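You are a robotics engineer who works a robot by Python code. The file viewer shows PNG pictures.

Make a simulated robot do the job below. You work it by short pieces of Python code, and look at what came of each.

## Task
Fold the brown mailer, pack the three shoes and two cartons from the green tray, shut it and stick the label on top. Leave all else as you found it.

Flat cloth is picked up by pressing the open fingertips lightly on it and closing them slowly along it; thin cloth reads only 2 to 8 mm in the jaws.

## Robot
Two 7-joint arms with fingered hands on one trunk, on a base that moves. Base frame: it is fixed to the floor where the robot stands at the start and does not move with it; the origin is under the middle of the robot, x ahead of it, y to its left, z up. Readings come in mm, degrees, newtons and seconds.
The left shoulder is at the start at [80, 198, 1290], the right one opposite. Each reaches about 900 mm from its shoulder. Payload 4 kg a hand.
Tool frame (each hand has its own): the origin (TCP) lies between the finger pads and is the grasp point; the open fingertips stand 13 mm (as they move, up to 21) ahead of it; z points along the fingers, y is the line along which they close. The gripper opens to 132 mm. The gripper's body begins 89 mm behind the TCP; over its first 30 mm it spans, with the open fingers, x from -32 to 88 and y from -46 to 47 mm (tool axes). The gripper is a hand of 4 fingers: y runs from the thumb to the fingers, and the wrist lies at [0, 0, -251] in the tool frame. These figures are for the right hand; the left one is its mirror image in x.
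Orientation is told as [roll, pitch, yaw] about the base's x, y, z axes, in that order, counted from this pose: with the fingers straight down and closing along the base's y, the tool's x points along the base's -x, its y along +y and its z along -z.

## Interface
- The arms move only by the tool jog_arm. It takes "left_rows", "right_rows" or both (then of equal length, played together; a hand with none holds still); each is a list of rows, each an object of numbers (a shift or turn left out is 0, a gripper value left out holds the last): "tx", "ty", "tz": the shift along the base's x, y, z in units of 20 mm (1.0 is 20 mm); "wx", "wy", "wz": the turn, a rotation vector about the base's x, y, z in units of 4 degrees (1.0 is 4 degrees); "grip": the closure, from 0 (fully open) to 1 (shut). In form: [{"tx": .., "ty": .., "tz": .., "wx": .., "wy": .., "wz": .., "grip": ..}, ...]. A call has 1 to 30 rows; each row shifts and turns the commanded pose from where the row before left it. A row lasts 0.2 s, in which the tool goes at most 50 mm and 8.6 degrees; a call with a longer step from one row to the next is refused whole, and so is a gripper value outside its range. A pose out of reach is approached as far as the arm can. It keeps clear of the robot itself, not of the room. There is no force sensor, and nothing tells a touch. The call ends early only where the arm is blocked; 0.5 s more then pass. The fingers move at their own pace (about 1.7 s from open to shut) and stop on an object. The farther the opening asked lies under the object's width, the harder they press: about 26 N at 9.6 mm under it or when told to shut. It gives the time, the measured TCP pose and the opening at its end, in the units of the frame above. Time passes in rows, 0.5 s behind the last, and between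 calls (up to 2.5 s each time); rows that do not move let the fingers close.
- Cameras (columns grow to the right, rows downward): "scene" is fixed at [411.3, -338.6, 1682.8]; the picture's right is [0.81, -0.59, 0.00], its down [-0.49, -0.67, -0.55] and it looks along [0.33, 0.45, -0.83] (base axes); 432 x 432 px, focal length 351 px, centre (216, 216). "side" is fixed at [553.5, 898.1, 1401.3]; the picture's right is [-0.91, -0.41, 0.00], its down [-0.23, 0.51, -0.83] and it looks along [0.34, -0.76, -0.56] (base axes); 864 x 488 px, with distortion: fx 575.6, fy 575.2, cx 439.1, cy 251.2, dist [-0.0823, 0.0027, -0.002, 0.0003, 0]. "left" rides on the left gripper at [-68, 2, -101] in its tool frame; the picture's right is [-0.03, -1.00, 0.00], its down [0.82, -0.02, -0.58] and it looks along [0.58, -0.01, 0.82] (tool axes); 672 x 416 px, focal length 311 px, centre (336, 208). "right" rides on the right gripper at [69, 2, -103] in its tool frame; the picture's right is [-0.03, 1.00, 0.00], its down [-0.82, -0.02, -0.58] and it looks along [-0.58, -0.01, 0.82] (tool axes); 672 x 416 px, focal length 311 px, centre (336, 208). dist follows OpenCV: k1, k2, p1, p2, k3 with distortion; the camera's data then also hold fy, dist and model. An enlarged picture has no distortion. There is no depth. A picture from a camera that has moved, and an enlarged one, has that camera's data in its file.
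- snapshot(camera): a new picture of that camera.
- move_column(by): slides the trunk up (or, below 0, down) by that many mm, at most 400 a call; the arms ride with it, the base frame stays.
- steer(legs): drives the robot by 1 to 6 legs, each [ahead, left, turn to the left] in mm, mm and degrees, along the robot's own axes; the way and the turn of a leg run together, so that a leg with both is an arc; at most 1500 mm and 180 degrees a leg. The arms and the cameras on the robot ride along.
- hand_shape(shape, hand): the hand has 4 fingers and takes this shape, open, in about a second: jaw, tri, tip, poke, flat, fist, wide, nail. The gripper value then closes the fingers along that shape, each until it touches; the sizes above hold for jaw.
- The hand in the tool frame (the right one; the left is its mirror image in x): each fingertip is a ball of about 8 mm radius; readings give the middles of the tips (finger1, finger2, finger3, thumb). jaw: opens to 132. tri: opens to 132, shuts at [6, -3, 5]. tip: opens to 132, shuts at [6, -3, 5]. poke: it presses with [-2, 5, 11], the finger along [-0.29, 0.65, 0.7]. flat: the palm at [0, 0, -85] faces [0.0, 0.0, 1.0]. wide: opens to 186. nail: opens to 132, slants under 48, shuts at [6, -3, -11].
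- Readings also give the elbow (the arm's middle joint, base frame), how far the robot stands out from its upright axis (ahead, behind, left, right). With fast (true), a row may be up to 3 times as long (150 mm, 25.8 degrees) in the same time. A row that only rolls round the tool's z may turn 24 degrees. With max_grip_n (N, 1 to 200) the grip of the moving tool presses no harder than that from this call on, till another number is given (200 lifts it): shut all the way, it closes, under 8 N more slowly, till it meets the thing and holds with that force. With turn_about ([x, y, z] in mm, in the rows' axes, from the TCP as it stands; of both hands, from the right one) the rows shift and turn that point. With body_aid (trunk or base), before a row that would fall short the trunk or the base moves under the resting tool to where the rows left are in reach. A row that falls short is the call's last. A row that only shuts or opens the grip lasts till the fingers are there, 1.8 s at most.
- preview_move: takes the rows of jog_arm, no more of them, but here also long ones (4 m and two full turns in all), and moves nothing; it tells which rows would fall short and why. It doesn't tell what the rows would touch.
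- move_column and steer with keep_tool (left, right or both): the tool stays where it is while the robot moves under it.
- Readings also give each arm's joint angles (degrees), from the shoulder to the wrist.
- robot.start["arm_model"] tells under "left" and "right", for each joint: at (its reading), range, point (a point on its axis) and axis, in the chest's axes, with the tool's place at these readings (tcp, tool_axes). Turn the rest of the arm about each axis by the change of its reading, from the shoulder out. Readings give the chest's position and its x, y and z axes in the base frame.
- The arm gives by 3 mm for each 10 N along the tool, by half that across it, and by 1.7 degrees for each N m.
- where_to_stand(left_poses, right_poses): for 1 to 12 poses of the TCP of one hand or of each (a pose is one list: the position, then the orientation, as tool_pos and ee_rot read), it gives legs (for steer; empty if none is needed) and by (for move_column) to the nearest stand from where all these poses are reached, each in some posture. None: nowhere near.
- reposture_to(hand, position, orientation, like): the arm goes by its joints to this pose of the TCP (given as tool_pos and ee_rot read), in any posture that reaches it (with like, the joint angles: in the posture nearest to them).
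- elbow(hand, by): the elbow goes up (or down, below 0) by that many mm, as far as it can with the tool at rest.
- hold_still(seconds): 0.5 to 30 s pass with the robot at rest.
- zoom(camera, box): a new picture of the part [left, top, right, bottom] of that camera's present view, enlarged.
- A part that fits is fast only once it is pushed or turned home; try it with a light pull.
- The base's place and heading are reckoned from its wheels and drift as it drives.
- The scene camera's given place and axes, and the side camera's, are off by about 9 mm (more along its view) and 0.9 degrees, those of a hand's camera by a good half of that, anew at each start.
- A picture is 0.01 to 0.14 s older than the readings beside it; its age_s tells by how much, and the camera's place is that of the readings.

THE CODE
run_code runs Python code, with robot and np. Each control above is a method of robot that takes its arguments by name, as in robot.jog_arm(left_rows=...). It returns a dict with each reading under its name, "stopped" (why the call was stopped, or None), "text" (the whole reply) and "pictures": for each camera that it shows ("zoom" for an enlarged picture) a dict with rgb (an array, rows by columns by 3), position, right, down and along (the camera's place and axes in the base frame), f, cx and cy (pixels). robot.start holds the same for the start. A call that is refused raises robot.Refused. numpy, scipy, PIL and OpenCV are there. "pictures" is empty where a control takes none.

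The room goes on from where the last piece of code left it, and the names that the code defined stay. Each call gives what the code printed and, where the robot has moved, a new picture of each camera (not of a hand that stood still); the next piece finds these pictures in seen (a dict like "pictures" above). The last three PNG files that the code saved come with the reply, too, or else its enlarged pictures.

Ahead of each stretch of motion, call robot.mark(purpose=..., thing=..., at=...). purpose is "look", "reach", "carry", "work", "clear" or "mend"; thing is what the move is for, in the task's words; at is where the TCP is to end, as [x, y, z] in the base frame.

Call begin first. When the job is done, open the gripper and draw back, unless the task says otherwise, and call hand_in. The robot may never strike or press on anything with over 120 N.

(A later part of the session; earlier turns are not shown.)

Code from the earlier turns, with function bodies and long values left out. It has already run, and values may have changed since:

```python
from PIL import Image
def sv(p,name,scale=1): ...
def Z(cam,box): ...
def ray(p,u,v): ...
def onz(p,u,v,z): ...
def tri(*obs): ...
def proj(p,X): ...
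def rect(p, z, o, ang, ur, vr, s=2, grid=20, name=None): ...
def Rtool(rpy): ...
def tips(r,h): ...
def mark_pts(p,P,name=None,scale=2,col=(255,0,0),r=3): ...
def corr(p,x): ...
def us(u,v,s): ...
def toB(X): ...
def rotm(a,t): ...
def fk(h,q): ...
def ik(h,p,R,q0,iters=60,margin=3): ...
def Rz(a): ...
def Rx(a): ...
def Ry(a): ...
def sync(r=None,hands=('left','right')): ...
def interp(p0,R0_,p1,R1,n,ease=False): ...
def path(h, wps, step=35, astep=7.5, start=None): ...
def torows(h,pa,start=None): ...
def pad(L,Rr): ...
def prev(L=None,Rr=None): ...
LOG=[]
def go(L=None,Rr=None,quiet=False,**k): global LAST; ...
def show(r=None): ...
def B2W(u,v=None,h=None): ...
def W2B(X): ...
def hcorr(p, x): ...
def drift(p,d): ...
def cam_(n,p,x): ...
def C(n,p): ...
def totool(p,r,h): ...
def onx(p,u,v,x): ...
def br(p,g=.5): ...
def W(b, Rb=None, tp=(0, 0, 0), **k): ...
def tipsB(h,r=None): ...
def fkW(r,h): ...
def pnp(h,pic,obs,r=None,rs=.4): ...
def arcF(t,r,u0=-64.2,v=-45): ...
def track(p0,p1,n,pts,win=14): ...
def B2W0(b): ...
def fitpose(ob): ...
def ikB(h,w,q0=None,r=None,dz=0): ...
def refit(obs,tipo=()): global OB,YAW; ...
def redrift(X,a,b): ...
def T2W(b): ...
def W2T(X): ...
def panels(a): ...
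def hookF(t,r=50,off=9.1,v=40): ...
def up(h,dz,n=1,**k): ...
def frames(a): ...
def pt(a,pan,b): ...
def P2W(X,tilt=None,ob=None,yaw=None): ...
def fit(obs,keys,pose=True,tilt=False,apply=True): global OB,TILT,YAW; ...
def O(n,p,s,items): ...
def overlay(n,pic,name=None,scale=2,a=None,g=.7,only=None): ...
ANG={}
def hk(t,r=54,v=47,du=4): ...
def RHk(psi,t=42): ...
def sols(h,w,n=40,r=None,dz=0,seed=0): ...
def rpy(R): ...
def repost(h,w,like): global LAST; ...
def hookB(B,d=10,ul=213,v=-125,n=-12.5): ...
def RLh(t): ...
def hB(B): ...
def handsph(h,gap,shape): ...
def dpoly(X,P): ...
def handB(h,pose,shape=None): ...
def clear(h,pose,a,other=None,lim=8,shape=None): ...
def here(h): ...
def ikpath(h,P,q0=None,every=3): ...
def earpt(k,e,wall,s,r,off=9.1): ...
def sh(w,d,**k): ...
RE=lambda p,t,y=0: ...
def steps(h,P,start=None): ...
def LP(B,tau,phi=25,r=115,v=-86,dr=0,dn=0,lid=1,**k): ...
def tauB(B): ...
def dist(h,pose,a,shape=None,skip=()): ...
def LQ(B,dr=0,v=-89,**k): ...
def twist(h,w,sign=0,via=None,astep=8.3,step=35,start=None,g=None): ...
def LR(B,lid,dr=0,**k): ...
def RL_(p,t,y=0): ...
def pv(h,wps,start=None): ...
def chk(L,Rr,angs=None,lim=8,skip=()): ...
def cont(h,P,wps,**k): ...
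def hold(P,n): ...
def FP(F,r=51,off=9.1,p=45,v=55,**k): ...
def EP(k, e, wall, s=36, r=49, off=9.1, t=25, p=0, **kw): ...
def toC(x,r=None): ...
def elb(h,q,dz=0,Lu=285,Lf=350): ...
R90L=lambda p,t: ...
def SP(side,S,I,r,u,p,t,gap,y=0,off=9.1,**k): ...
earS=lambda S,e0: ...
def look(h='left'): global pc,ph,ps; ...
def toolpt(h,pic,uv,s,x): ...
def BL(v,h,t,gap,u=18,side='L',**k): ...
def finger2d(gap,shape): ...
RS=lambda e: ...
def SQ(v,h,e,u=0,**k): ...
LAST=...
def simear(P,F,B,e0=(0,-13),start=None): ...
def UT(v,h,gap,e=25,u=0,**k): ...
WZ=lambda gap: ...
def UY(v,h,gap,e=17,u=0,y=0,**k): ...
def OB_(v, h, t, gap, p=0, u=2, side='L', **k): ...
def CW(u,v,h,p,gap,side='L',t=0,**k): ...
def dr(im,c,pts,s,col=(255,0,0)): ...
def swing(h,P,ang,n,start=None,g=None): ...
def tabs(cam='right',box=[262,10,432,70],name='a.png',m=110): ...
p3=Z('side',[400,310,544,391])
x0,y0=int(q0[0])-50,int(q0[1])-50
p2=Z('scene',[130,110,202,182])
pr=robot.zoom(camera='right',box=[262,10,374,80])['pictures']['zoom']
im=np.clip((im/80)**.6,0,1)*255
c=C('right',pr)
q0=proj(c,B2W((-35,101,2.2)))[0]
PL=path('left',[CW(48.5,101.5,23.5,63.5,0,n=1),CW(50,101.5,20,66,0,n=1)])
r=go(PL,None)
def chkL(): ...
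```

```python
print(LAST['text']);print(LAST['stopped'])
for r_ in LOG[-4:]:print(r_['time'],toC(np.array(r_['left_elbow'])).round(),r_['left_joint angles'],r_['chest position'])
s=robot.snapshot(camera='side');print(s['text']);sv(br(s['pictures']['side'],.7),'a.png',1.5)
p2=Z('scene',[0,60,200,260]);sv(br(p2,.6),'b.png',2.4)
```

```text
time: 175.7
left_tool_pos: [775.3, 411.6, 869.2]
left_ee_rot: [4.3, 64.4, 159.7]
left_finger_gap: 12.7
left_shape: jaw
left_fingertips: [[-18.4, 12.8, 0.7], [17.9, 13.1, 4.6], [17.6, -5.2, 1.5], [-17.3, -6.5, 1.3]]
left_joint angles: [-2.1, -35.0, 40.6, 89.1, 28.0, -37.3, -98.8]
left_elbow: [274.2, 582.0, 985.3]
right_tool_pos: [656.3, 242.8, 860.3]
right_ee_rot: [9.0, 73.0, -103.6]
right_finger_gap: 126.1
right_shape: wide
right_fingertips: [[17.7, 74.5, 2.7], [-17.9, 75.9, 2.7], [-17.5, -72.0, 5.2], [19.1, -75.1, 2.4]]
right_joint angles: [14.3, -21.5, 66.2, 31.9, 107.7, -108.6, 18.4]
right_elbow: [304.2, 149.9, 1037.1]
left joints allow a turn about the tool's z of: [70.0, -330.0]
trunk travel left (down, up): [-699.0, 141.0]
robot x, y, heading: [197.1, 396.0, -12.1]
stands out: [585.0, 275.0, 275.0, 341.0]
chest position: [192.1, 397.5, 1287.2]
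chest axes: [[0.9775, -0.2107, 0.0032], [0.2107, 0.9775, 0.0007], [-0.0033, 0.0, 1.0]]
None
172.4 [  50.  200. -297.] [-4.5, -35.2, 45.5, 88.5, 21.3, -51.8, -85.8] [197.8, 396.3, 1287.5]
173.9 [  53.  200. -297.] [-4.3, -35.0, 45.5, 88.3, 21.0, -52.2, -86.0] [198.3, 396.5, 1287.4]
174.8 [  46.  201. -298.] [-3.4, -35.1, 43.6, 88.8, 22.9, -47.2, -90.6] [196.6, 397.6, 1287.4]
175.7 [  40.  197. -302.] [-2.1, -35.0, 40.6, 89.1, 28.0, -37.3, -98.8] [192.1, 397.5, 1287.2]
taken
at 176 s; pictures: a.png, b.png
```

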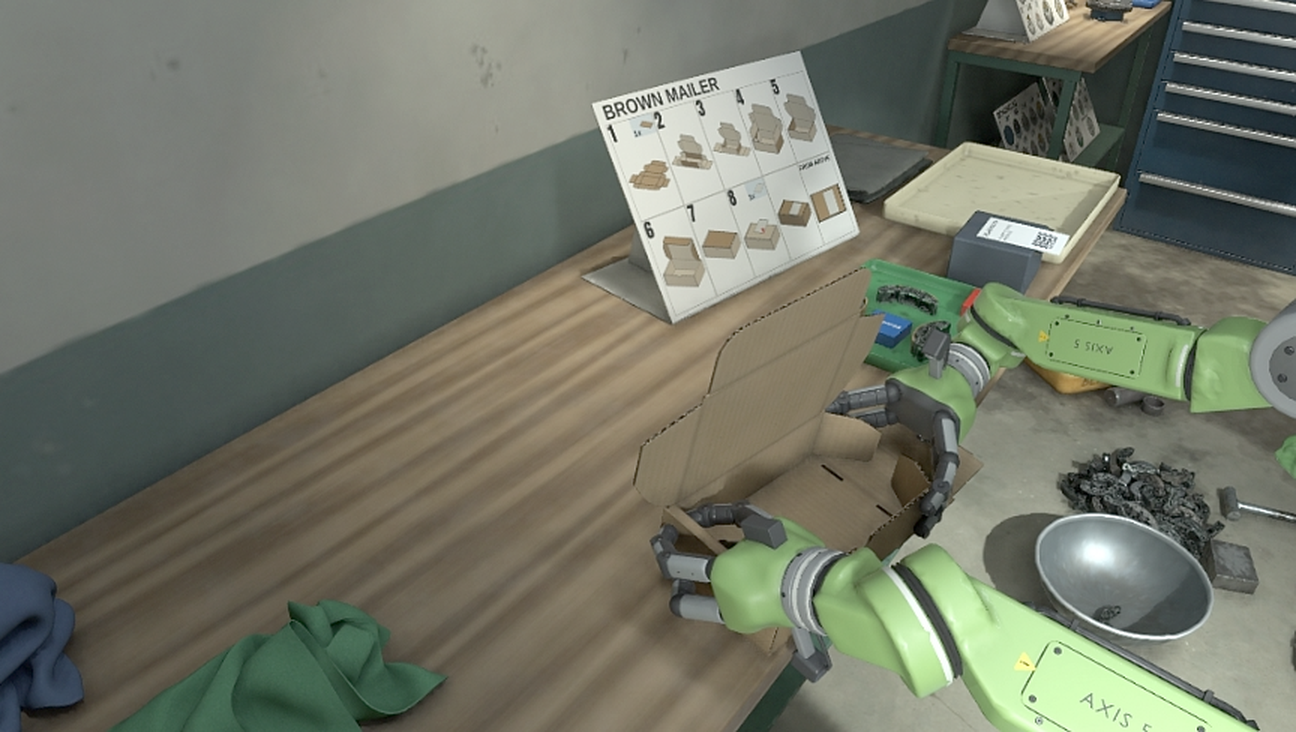

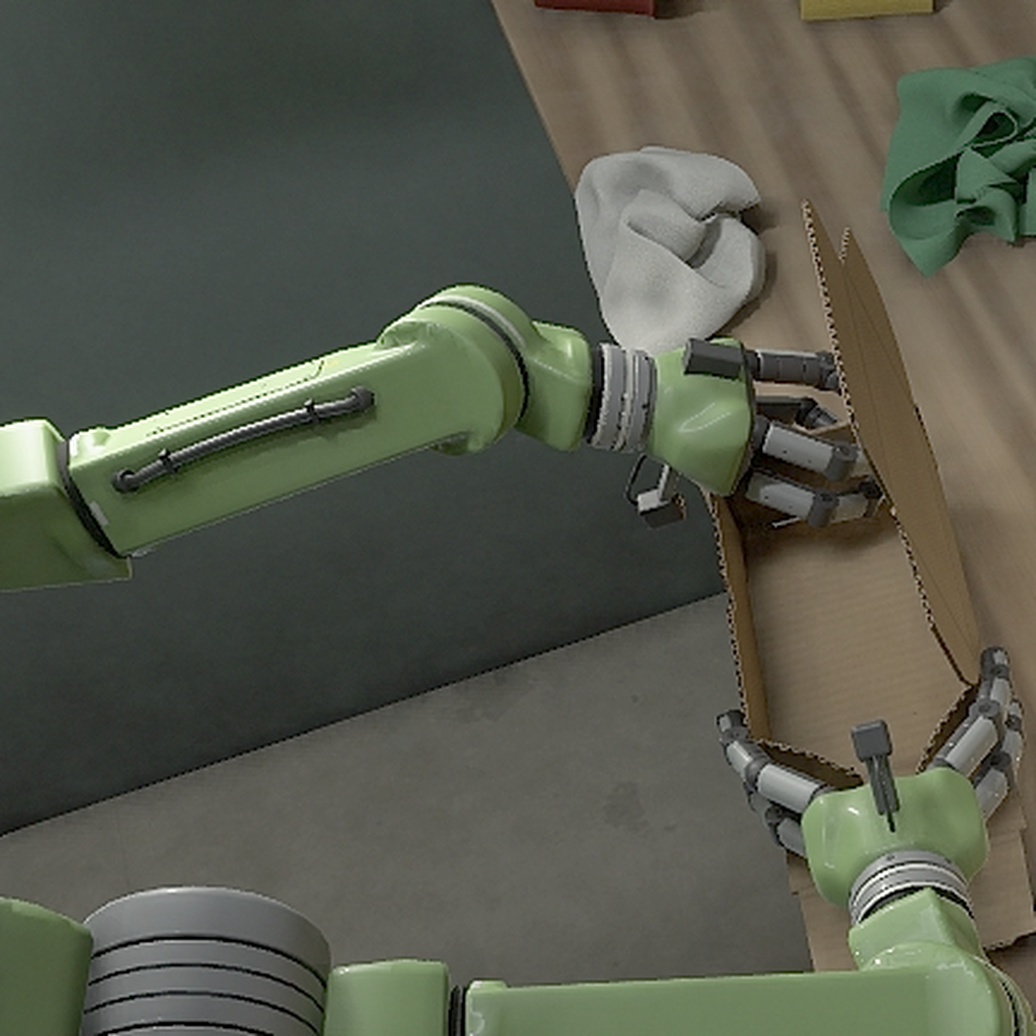

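```python
for r_ in LOG[-22:]:print(r_['time'],r_['chest axes'][0][2],r_['chest axes'][1][2],toC(np.array(r_['left_tool_pos'])).round(),r_['chest position'],r_['robot x, y, heading'])
p3=Z('side',[400,310,544,391]);im=br(p3,.6)['rgb'];Image.fromarray(im[120:260,190:370]).resize((1260,980),Image.BICUBIC).save('a.png')
p2=Z('scene',[115,115,187,187]);im=p2['rgb'].astype(float);im=np.clip((im/130)**.6,0,1)*255;Image.fromarray(im.astype(np.uint8)).resize((1080,1080),Image.LANCZOS).save('b.png')
pr=robot.snapshot(camera='right')['pictures']['right'];sv(br(pr,.5),'c.png',2)
```

```text
133.6 0.0018 -0.0005 [ 424.  234. -415.] [195.0, 398.2, 1280.6] [197.3, 396.1, -12.1]
136.9 0.0011 -0.0003 [ 497.  111. -367.] [196.0, 397.9, 1280.1] [197.3, 396.1, -12.1]
138.2 0.0012 -0.0005 [ 496.   99. -374.] [195.9, 398.5, 1278.0] [197.3, 396.1, -12.1]
139.3 0.0012 -0.0003 [ 498.  122. -384.] [195.8, 398.3, 1278.0] [197.3, 396.1, -12.1]
140.9 0.0016 0.0 [ 497.  119. -385.] [194.4, 397.4, 1277.3] [197.3, 396.0, -12.1]
144.6 -0.0012 0.0002 [ 497.  120. -385.] [198.0, 396.6, 1277.3] [197.3, 396.1, -12.1]
148.0 -0.001 0.0002 [ 498.  122. -388.] [197.7, 396.6, 1277.3] [197.3, 396.1, -12.0]
151.2 -0.0018 -0.0001 [ 499.  133. -397.] [197.5, 396.6, 1276.8] [197.3, 396.1, -12.0]
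152.3 -0.0014 0.0 [ 499.  130. -397.] [197.6, 396.7, 1282.0] [197.3, 396.1, -12.1]
153.4 -0.0014 0.0002 [ 499.  130. -398.] [197.6, 396.5, 1282.0] [197.3, 396.1, -12.1]
155.9 -0.0015 0.0 [ 499.  149. -397.] [197.7, 396.6, 1282.0] [197.3, 396.1, -12.1]
158.5 0.0006 0.0013 [ 499.  161. -423.] [195.7, 395.5, 1282.4] [197.3, 396.1, -12.1]
159.6 -0.0014 0.0004 [ 499.  163. -410.] [198.6, 395.4, 1283.3] [197.3, 396.1, -12.1]
162.3 -0.0011 0.0002 [ 538.  132. -429.] [198.0, 396.3, 1287.4] [197.3, 396.1, -12.1]
163.8 -0.001 -0.0001 [ 539.  133. -429.] [198.0, 396.7, 1287.4] [197.3, 396.1, -12.1]
166.3 -0.0013 0.0002 [ 538.  133. -430.] [198.3, 396.3, 1287.4] [197.3, 396.1, -12.0]
168.7 -0.0012 0.0002 [ 538.  133. -430.] [198.2, 396.3, 1287.4] [197.3, 396.1, -12.1]
170.9 -0.0014 0.0001 [ 558.  134. -423.] [198.4, 396.4, 1287.4] [197.3, 396.1, -12.1]
172.4 -0.0009 0.0003 [ 560.  137. -431.] [197.8, 396.3, 1287.5] [197.3, 396.1, -12.1]
173.9 -0.0012 0.0001 [ 561.  140. -433.] [198.3, 396.5, 1287.4] [197.3, 396.1, -12.1]
174.8 0.0004 -0.0003 [ 562.  140. -432.] [196.6, 397.6, 1287.4] [197.3, 396.2, -12.0]
175.7 0.0032 0.0007 [ 566.  136. -420.] [192.1, 397.5, 1287.2] [197.1, 396.0, -12.1]
at 176 s; pictures: a.png, b.png, c.png
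```

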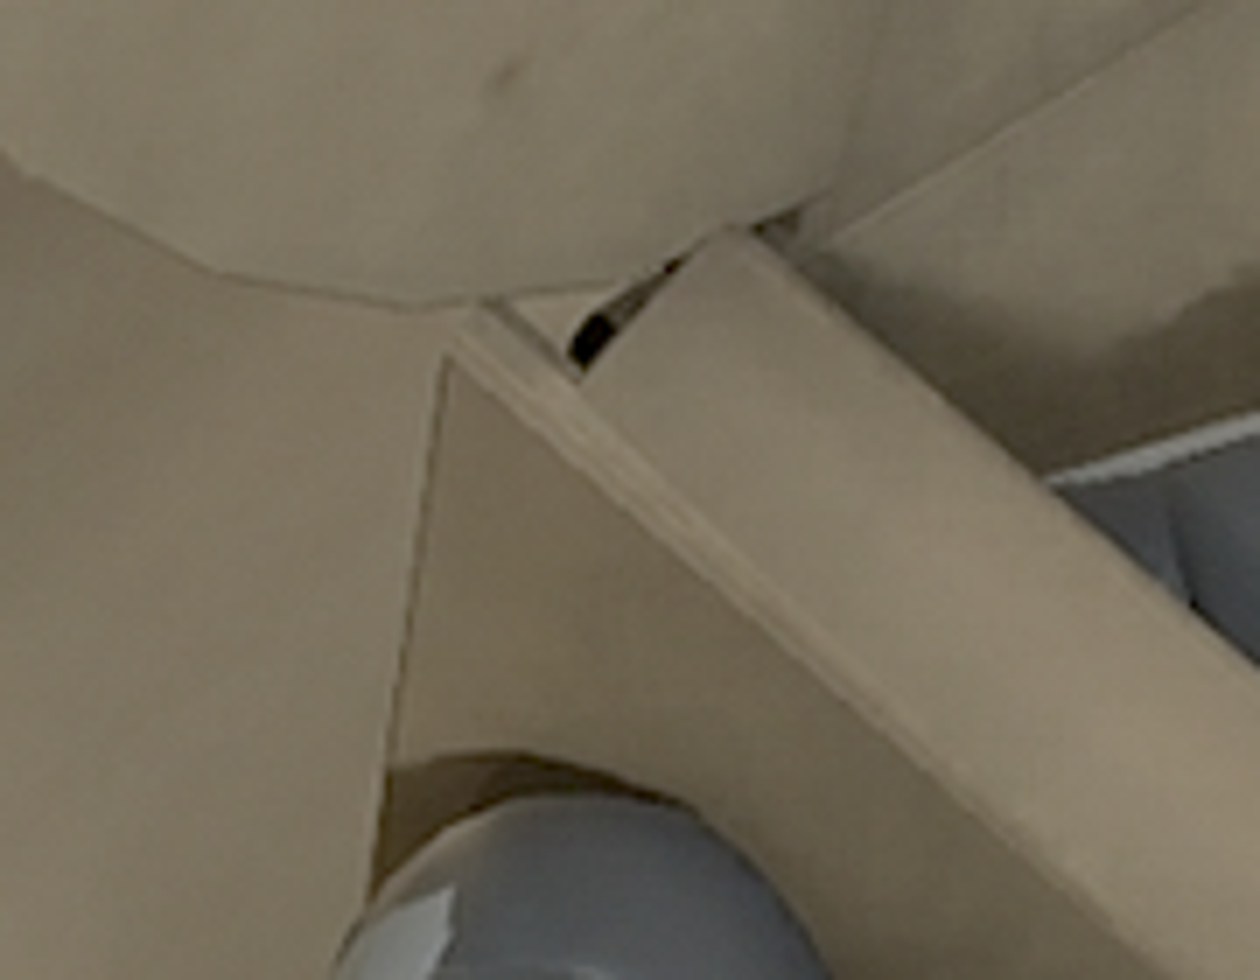

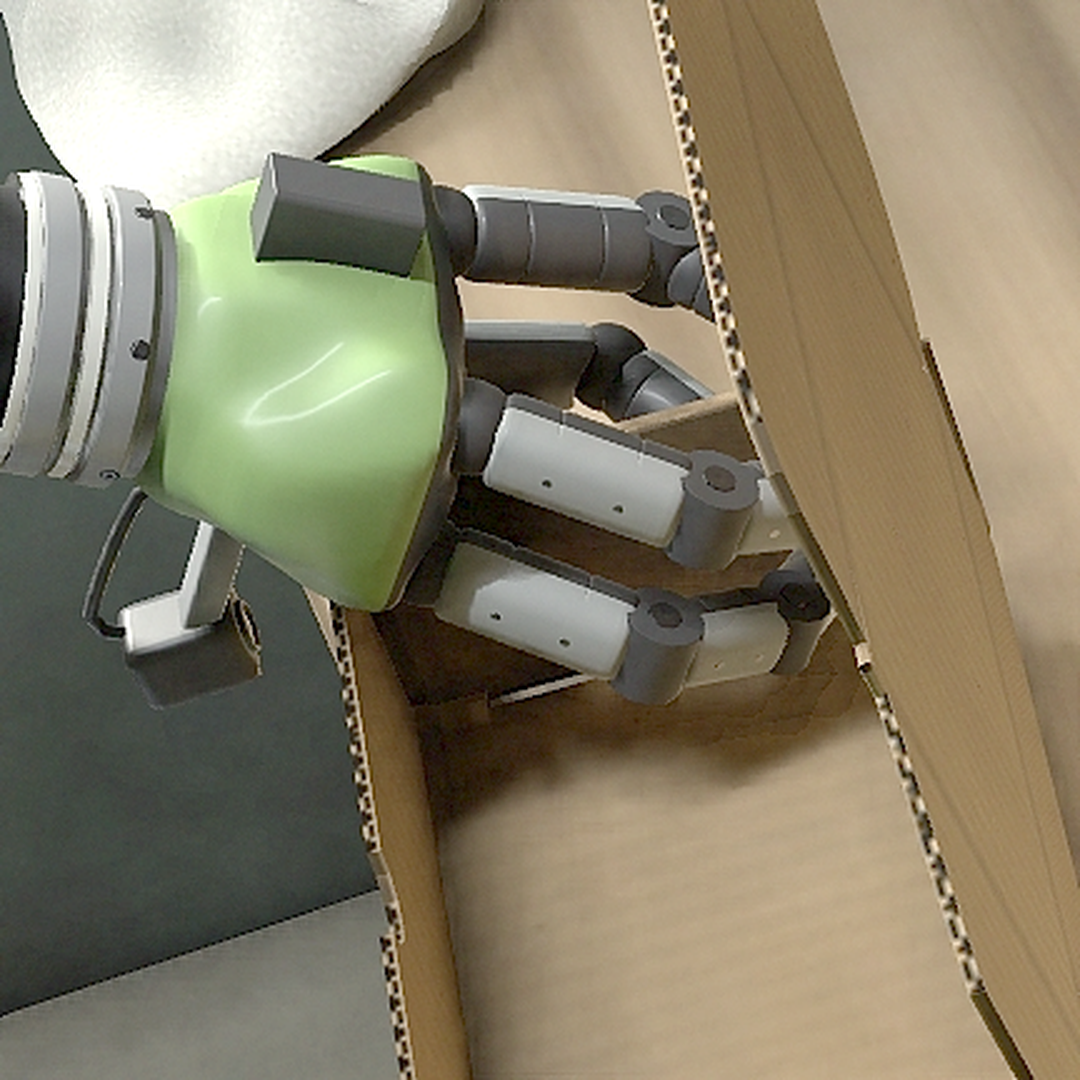

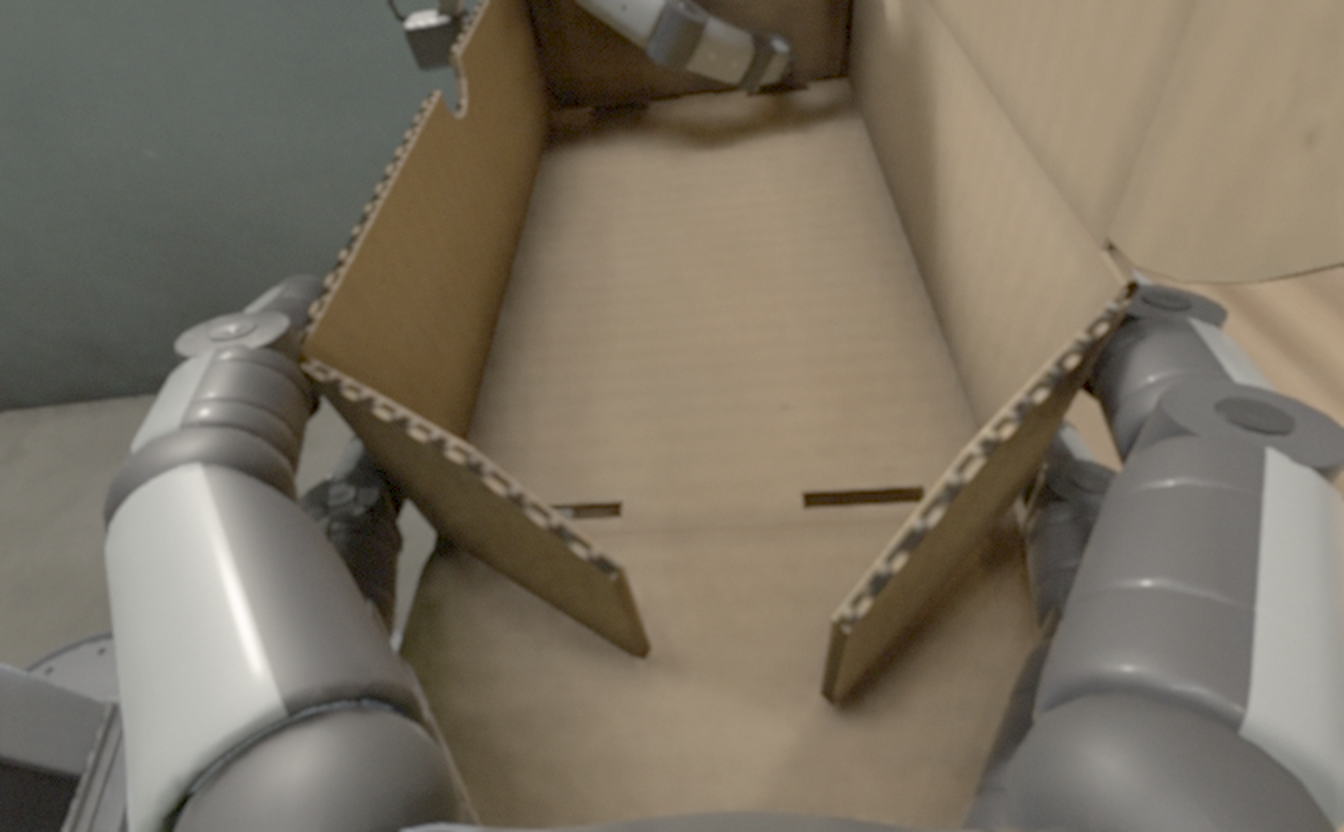

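```python
def CY(u,v,h,p,y,gap,side='L',t=0,**k):
    sg=1 if side=='L' else -1
    return W((u,sg*v,h),RL_(p,t,y) if side=='L' else RE(p,t,y),(0,0,3),g=float(np.clip(1-gap/132,0,1)),**k)
A=dict(ANG,F=91,B=91,SL=90,IL=180)
for p_,y_ in((52,12),(52,16),(52,19),(48,19),(55,22)):
    for h_ in (44,40,36,32,28):
        w=CY(40,104.5,h_,p_,y_,6);X,r_,nm=handB('left',(w['p'],w['R'],w['g']))
        # distance to the raised inner edge of the strip
        d=np.hypot(np.hypot(X[:,1]-101.6,X[:,2]-67.9),np.maximum(0,np.abs(X[:,0])-63.5))-r_-1.1
        ok=[i for i in np.argsort(d) if nm[i] not in('palm','cam')][:2]
        print(p_,y_,h_,[(nm[i],round(d[i],1),X[i].round().tolist()) for i in ok],[c for c in clear('left',(w['p'],w['R'],w['g']),A,None,3) if c[0] in 'FBTbl'])
    print('elbow',[elb('left',(w['p'],w['R']),dz) for dz in (0,50,80,110)])
print([elb('right',here('right'),dz) for dz in (0,50,80,110)])
```

```text
52 12 44 [('dist+o', np.float64(6.0), [42.0, 87.0, 63.0]), ('ball+o', np.float64(6.1), [50.0, 91.0, 57.0])] []
52 12 40 [('prox+c', np.float64(5.9), [-41.0, 85.0, 76.0]), ('dist+o', np.float64(7.8), [42.0, 87.0, 59.0])] []
52 12 36 [('prox+c', np.float64(4.5), [-41.0, 85.0, 72.0]), ('mcp+c', np.float64(4.7), [-55.0, 91.0, 83.0])] []
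52 12 32 [('mcp+c', np.float64(1.6), [-55.0, 91.0, 79.0]), ('prox+c', np.float64(4.0), [-41.0, 85.0, 68.0])] []
52 12 28 [('mcp+c', np.float64(-1.1), [-55.0, 91.0, 75.0]), ('prox+c', np.float64(4.5), [-41.0, 85.0, 64.0])] ['base:ball+c 2', 'F:palm 0']
elbow [[71, 197, -293], [74, 198, -293], [79, 198, -293], [88, 199, -293]]
52 16 44 [('prox+c', np.float64(3.9), [-42.0, 91.0, 80.0]), ('prox+c', np.float64(4.7), [-29.0, 85.0, 69.0])] ['B:ball-o 3']
52 16 40 [('prox+c', np.float64(1.1), [-42.0, 91.0, 76.0]), ('prox+c', np.float64(5.0), [-29.0, 85.0, 65.0])] ['B:ball-o 3']
52 16 36 [('prox+c', np.float64(-0.9), [-42.0, 91.0, 72.0]), ('mcp+c', np.float64(1.9), [-55.0, 98.0, 83.0])] ['B:ball-o 3']
52 16 32 [('mcp+c', np.float64(-1.9), [-55.0, 98.0, 79.0]), ('prox+c', np.float64(-1.7), [-42.0, 91.0, 68.0])] ['B:ball-o 3']
52 16 28 [('mcp+c', np.float64(-5.6), [-55.0, 98.0, 75.0]), ('prox+c', np.float64(-1.0), [-42.0, 91.0, 64.0])] ['base:ball+c 2', 'F:palm 0', 'B:ball-o 3']
elbow [[78, 198, -293], [81, 198, -293], [86, 199, -293], [95, 200, -293]]
52 19 44 [('prox+c', np.float64(1.1), [-30.0, 88.0, 69.0]), ('prox+c', np.float64(1.4), [-43.0, 95.0, 80.0])] ['B:ball-o 2']
52 19 40 [('prox+c', np.float64(-2.0), [-43.0, 95.0, 76.0]), ('prox+c', np.float64(1.5), [-30.0, 88.0, 65.0])] ['B:ball-o 2']
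52 19 36 [('prox+c', np.float64(-4.8), [-43.0, 95.0, 72.0]), ('mcp+c', np.float64(1.4), [-56.0, 103.0, 83.0])] ['B:ball-o 2']
52 19 32 [('prox+c', np.float64(-6.0), [-43.0, 95.0, 68.0]), ('mcp+c', np.float64(-2.6), [-56.0, 103.0, 79.0])] ['B:ball-o 2']
52 19 28 [('mcp+c', np.float64(-6.6), [-56.0, 103.0, 75.0]), ('prox+c', np.float64(-4.9), [-43.0, 95.0, 64.0])] ['base:ball+c 2', 'F:mcp+c 0', 'B:ball-o 2']
elbow [[84, 199, -293], [87, 199, -293], [92, 200, -293], [101, 201, -292]]
48 19 44 [('prox+c', np.float64(2.5), [-28.0, 88.0, 73.0]), ('ball-o', np.float64(5.7), [56.0, 110.0, 56.0])] ['B:ball-o 1']
48 19 40 [('prox+c', np.float64(1.7), [-28.0, 88.0, 69.0]), ('prox+c', np.float64(2.9), [-40.0, 95.0, 81.0])] ['B:ball-o 1']
48 19 36 [('prox+c', np.float64(-0.5), [-40.0, 95.0, 77.0]), ('prox+c', np.float64(2.0), [-28.0, 88.0, 65.0])] ['B:ball-o 1']
48 19 32 [('prox+c', np.float64(-3.4), [-40.0, 95.0, 73.0]), ('prox+c', np.float64(3.4), [-28.0, 88.0, 61.0])] ['B:ball-o 1']
48 19 28 [('prox+c', np.float64(-5.0), [-40.0, 95.0, 69.0]), ('mcp+c', np.float64(-0.5), [-52.0, 101.0, 82.0])] ['B:ball-o 1']
elbow [[94, 200, -293], [94, 200, -293], [99, 200, -292], [106, 201, -292]]
55 22 44 [('prox+c', np.float64(-3.9), [-45.0, 101.0, 76.0]), ('prox+c', np.float64(-2.7), [-32.0, 93.0, 65.0])] ['B:ball-o 2']
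55 22 40 [('prox+c', np.float64(-7.9), [-45.0, 101.0, 72.0]), ('prox+c', np.float64(-1.0), [-32.0, 93.0, 61.0])] ['B:ball-o 2']
55 22 36 [('prox+c', np.float64(-11.0), [-45.0, 101.0, 68.0]), ('mcp+c', np.float64(-1.4), [-58.0, 108.0, 79.0])] ['F:mcp+c 2', 'B:ball-o 2']
55 22 32 [('prox+c', np.float64(-8.0), [-45.0, 101.0, 64.0]), ('mcp+c', np.float64(-4.5), [-58.0, 108.0, 75.0])] ['F:mcp+c -1', 'B:ball-o 2']
55 22 28 [('mcp+c', np.float64(-6.7), [-58.0, 108.0, 71.0]), ('prox+c', np.float64(-4.1), [-45.0, 101.0, 60.0])] ['base:ball+c 2', 'F:mcp+c -4', 'B:ball-o 2']
elbow [[85, 199, -293], [89, 200, -293], [96, 201, -293], [106, 203, -292]]
[[157, -216, -282], [177, -221, -276], [199, -226, -266], [259, -241, -229]]
at 176 s; pictures: none, as the robot has not moved
```

```python
PL=path('left',[CY(46,101.5,28,60,0,0,n=1),CY(44,101.5,35,55,0,14,n=1),CY(42,100,41,51,3,28,n=1),CY(41,100,43,50,8,28,n=1),CY(41,100,43,50,13,28,n=1),CY(41,101,39,51,13,16,n=1),CY(42,101.5,34,51,13,4,n=1),CY(42,101.5,29,51,13,0,n=1)])
print(steps('left',PL),[elb('left',p) for p in PL])
robot.mark(purpose='mend',thing='left inner wall of the mailer',at=PL[-1][0].tolist())
r=go(hold(PL,2),None);print(r['left_fingertips'],tipsB('left'),r['left_ee_rot'],r['chest axes'][0])
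def chkL():
    p3=Z('side',[400,310,544,391]);im=br(p3,.6)['rgb'];Image.fromarray(im[170:310,180:360]).resize((1260,980),Image.BICUBIC).save('a.png')
    p2=Z('scene',[115,115,187,187]);im=p2['rgb'].astype(float);im=np.clip((im/130)**.6,0,1)*255;Image.fromarray(im.astype(np.uint8)).resize((1080,1080),Image.LANCZOS).save('b.png')
    pr=robot.zoom(camera='right',box=[262,10,374,80])['pictures']['zoom'];im=pr['rgb'].astype(float);im=np.clip((im/80)**.6,0,1)*255;Image.fromarray(im.astype(np.uint8)).resize((1344,832),Image.LANCZOS).save('c.png')
chkL()
```

```text
left 8 rows, max step 8 mm (row 0), 6.0 deg (row 0)
True [[46, 201, -291], [55, 200, -292], [66, 199, -293], [72, 198, -293], [79, 198, -293], [76, 198, -293], [77, 198, -293], [76, 198, -293]]
left B [ 39.2 102.9  33. ] err [-0.1  1.   2.1] aerr 0.2 gap 13.5 q [4, -31, 47, 85, 43, -65, -106]
right B [ -0.2 -96.2  33.9] err [-2.  -1.5 -2.4] aerr 0.8 gap 125.7 q [14, -21, 66, 31, 108, -109, 21]
t 178.2 chest z 1288.0
[[-17.7, 12.4, 1.9], [17.8, 8.7, 1.9], [18.0, -11.3, 2.8], [-17.3, -6.5, 1.3]] [[ 27.   93.   18. ]
 [ 49.6  91.6  45.6]
 [ 54.9 111.   45.2]
 [ 31.  111.5  18.7]] [0.0, 51.0, 144.2] [0.9776, -0.2105, -0.0013]
at 178 s; pictures: scene, right, left, side, a.png, b.png, c.png
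```

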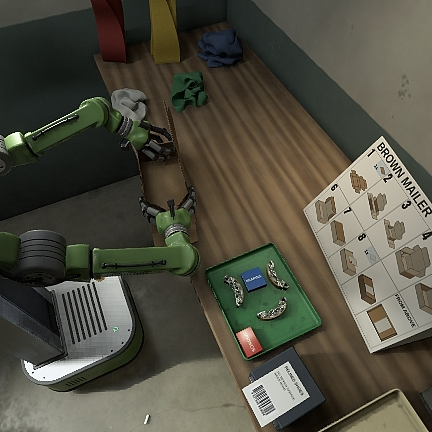

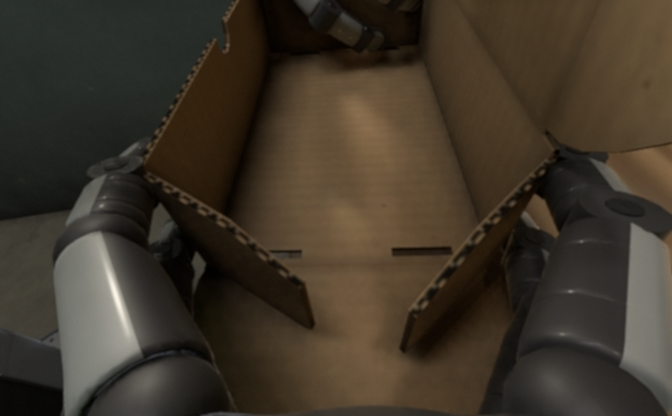

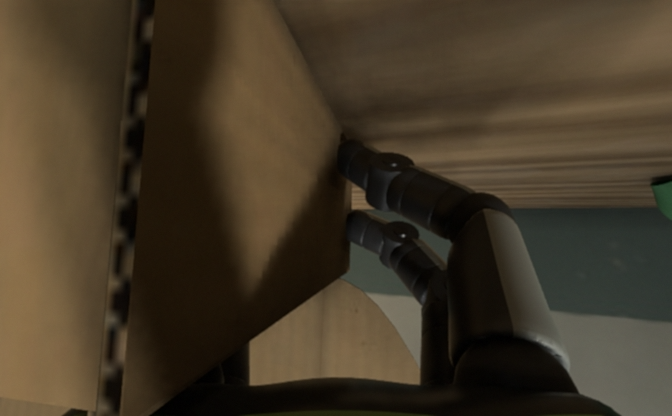

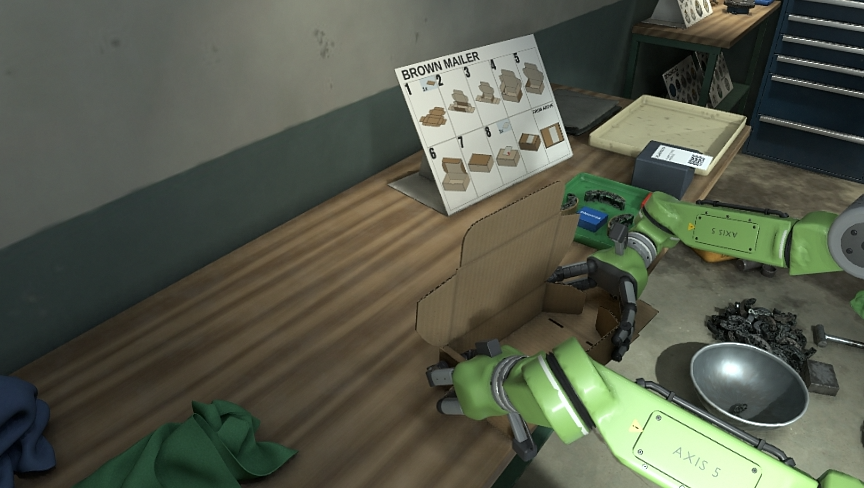

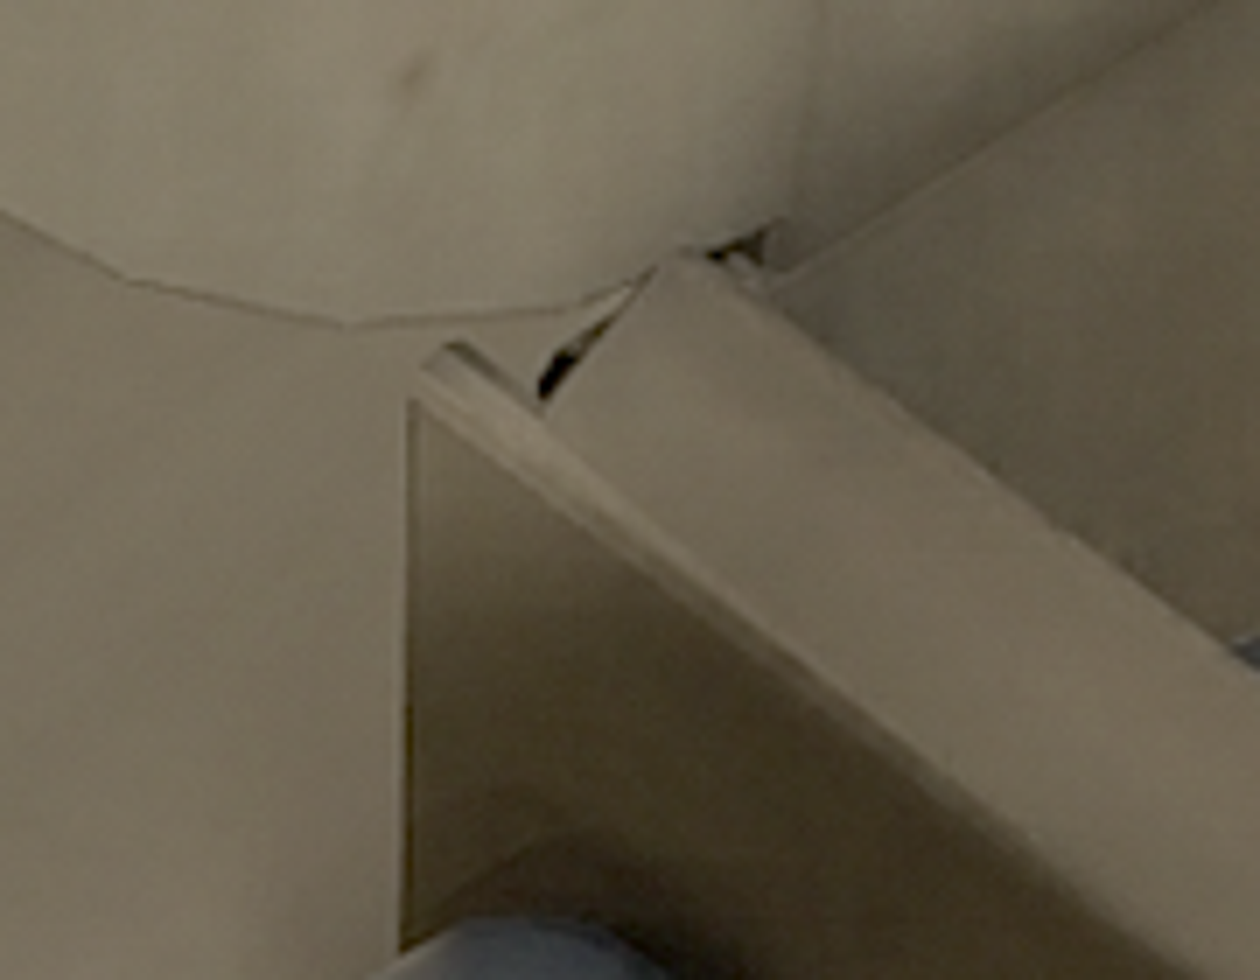

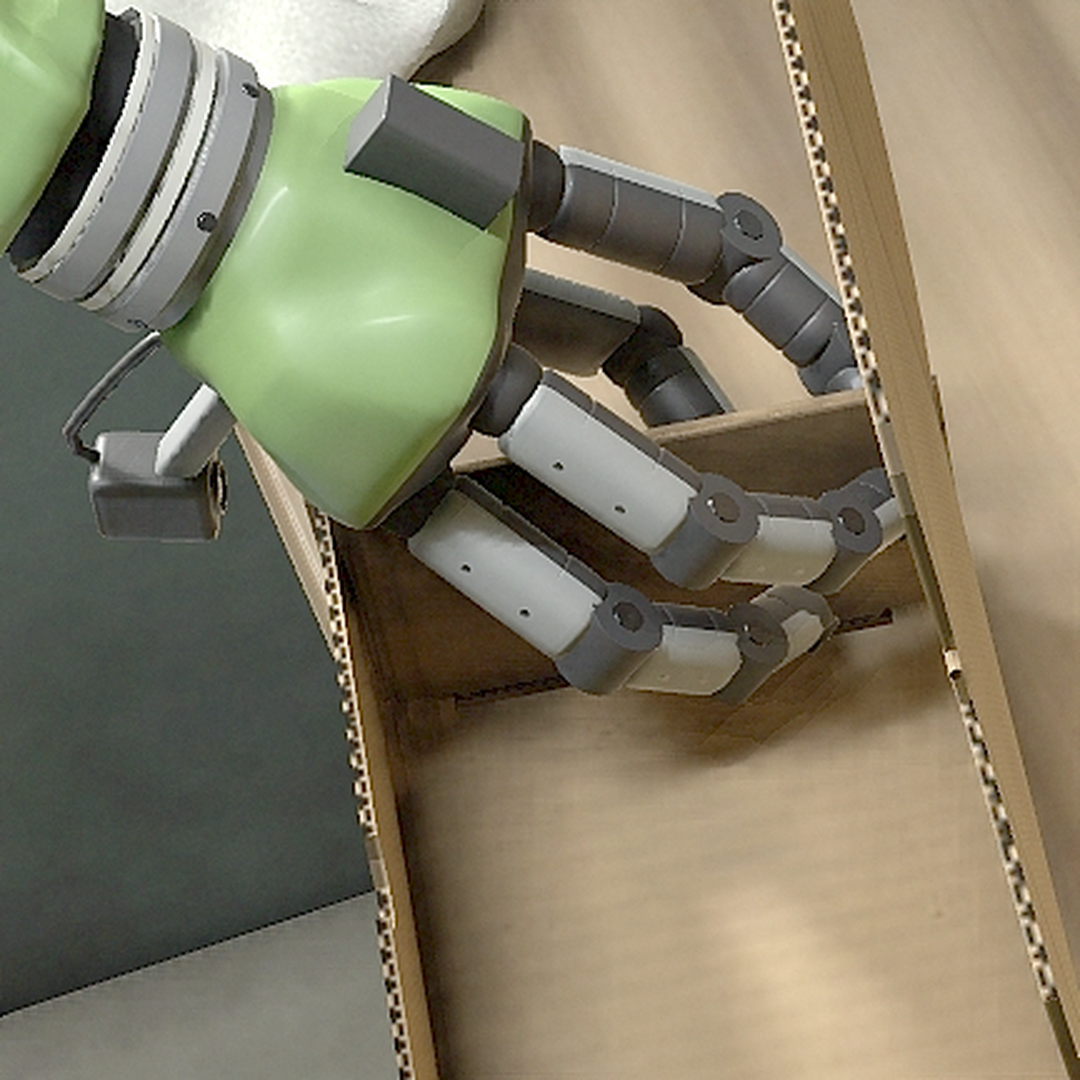

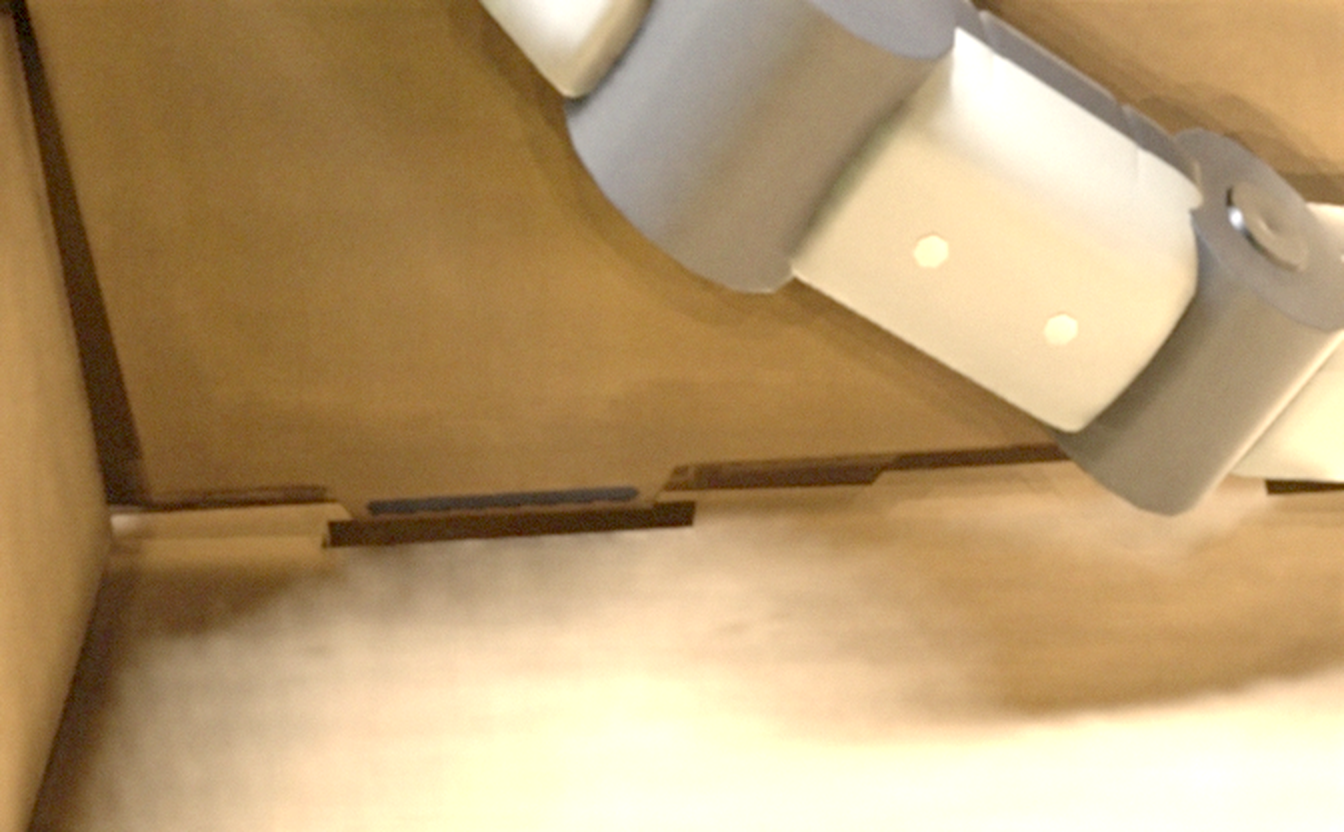

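```python
PL=path('left',[CY(42,101.5,23,53.5,13,0,n=1),CY(42,101.5,18,55.5,13,0,n=1)])
robot.mark(purpose='work',thing='left inner wall of the mailer',at=PL[-1][0].tolist())
r=go(PL,None);print(r['left_fingertips'],tipsB('left'),r['left_ee_rot'],r['chest axes'][0])
chkL()
```

```text
left B [ 41.  103.1  30.9] err [ 1.7  0.5 11.2] aerr 1.8 gap 14.2 q [4, -32, 44, 85, 44, -59, -109]
right B [ -0.4 -96.1  35.3] err [-2.1 -1.3 -1. ] aerr 1.3 gap 125.8 q [14, -21, 66, 31, 108, -109, 21]
t 179.1 chest z 1288.7
[[-17.7, 12.4, 1.9], [17.8, 8.7, 1.9], [18.0, -10.9, 4.1], [-17.4, -6.0, 0.8]] [[ 29.8  92.8  15.4]
 [ 50.9  92.1  44.2]
 [ 56.8 110.9  43.1]
 [ 32.9 111.   16.3]] [-0.1, 54.1, 145.0] [0.9775, -0.2109, 0.0006]
at 179 s; pictures: scene, left, side, a.png, b.png, c.png
```

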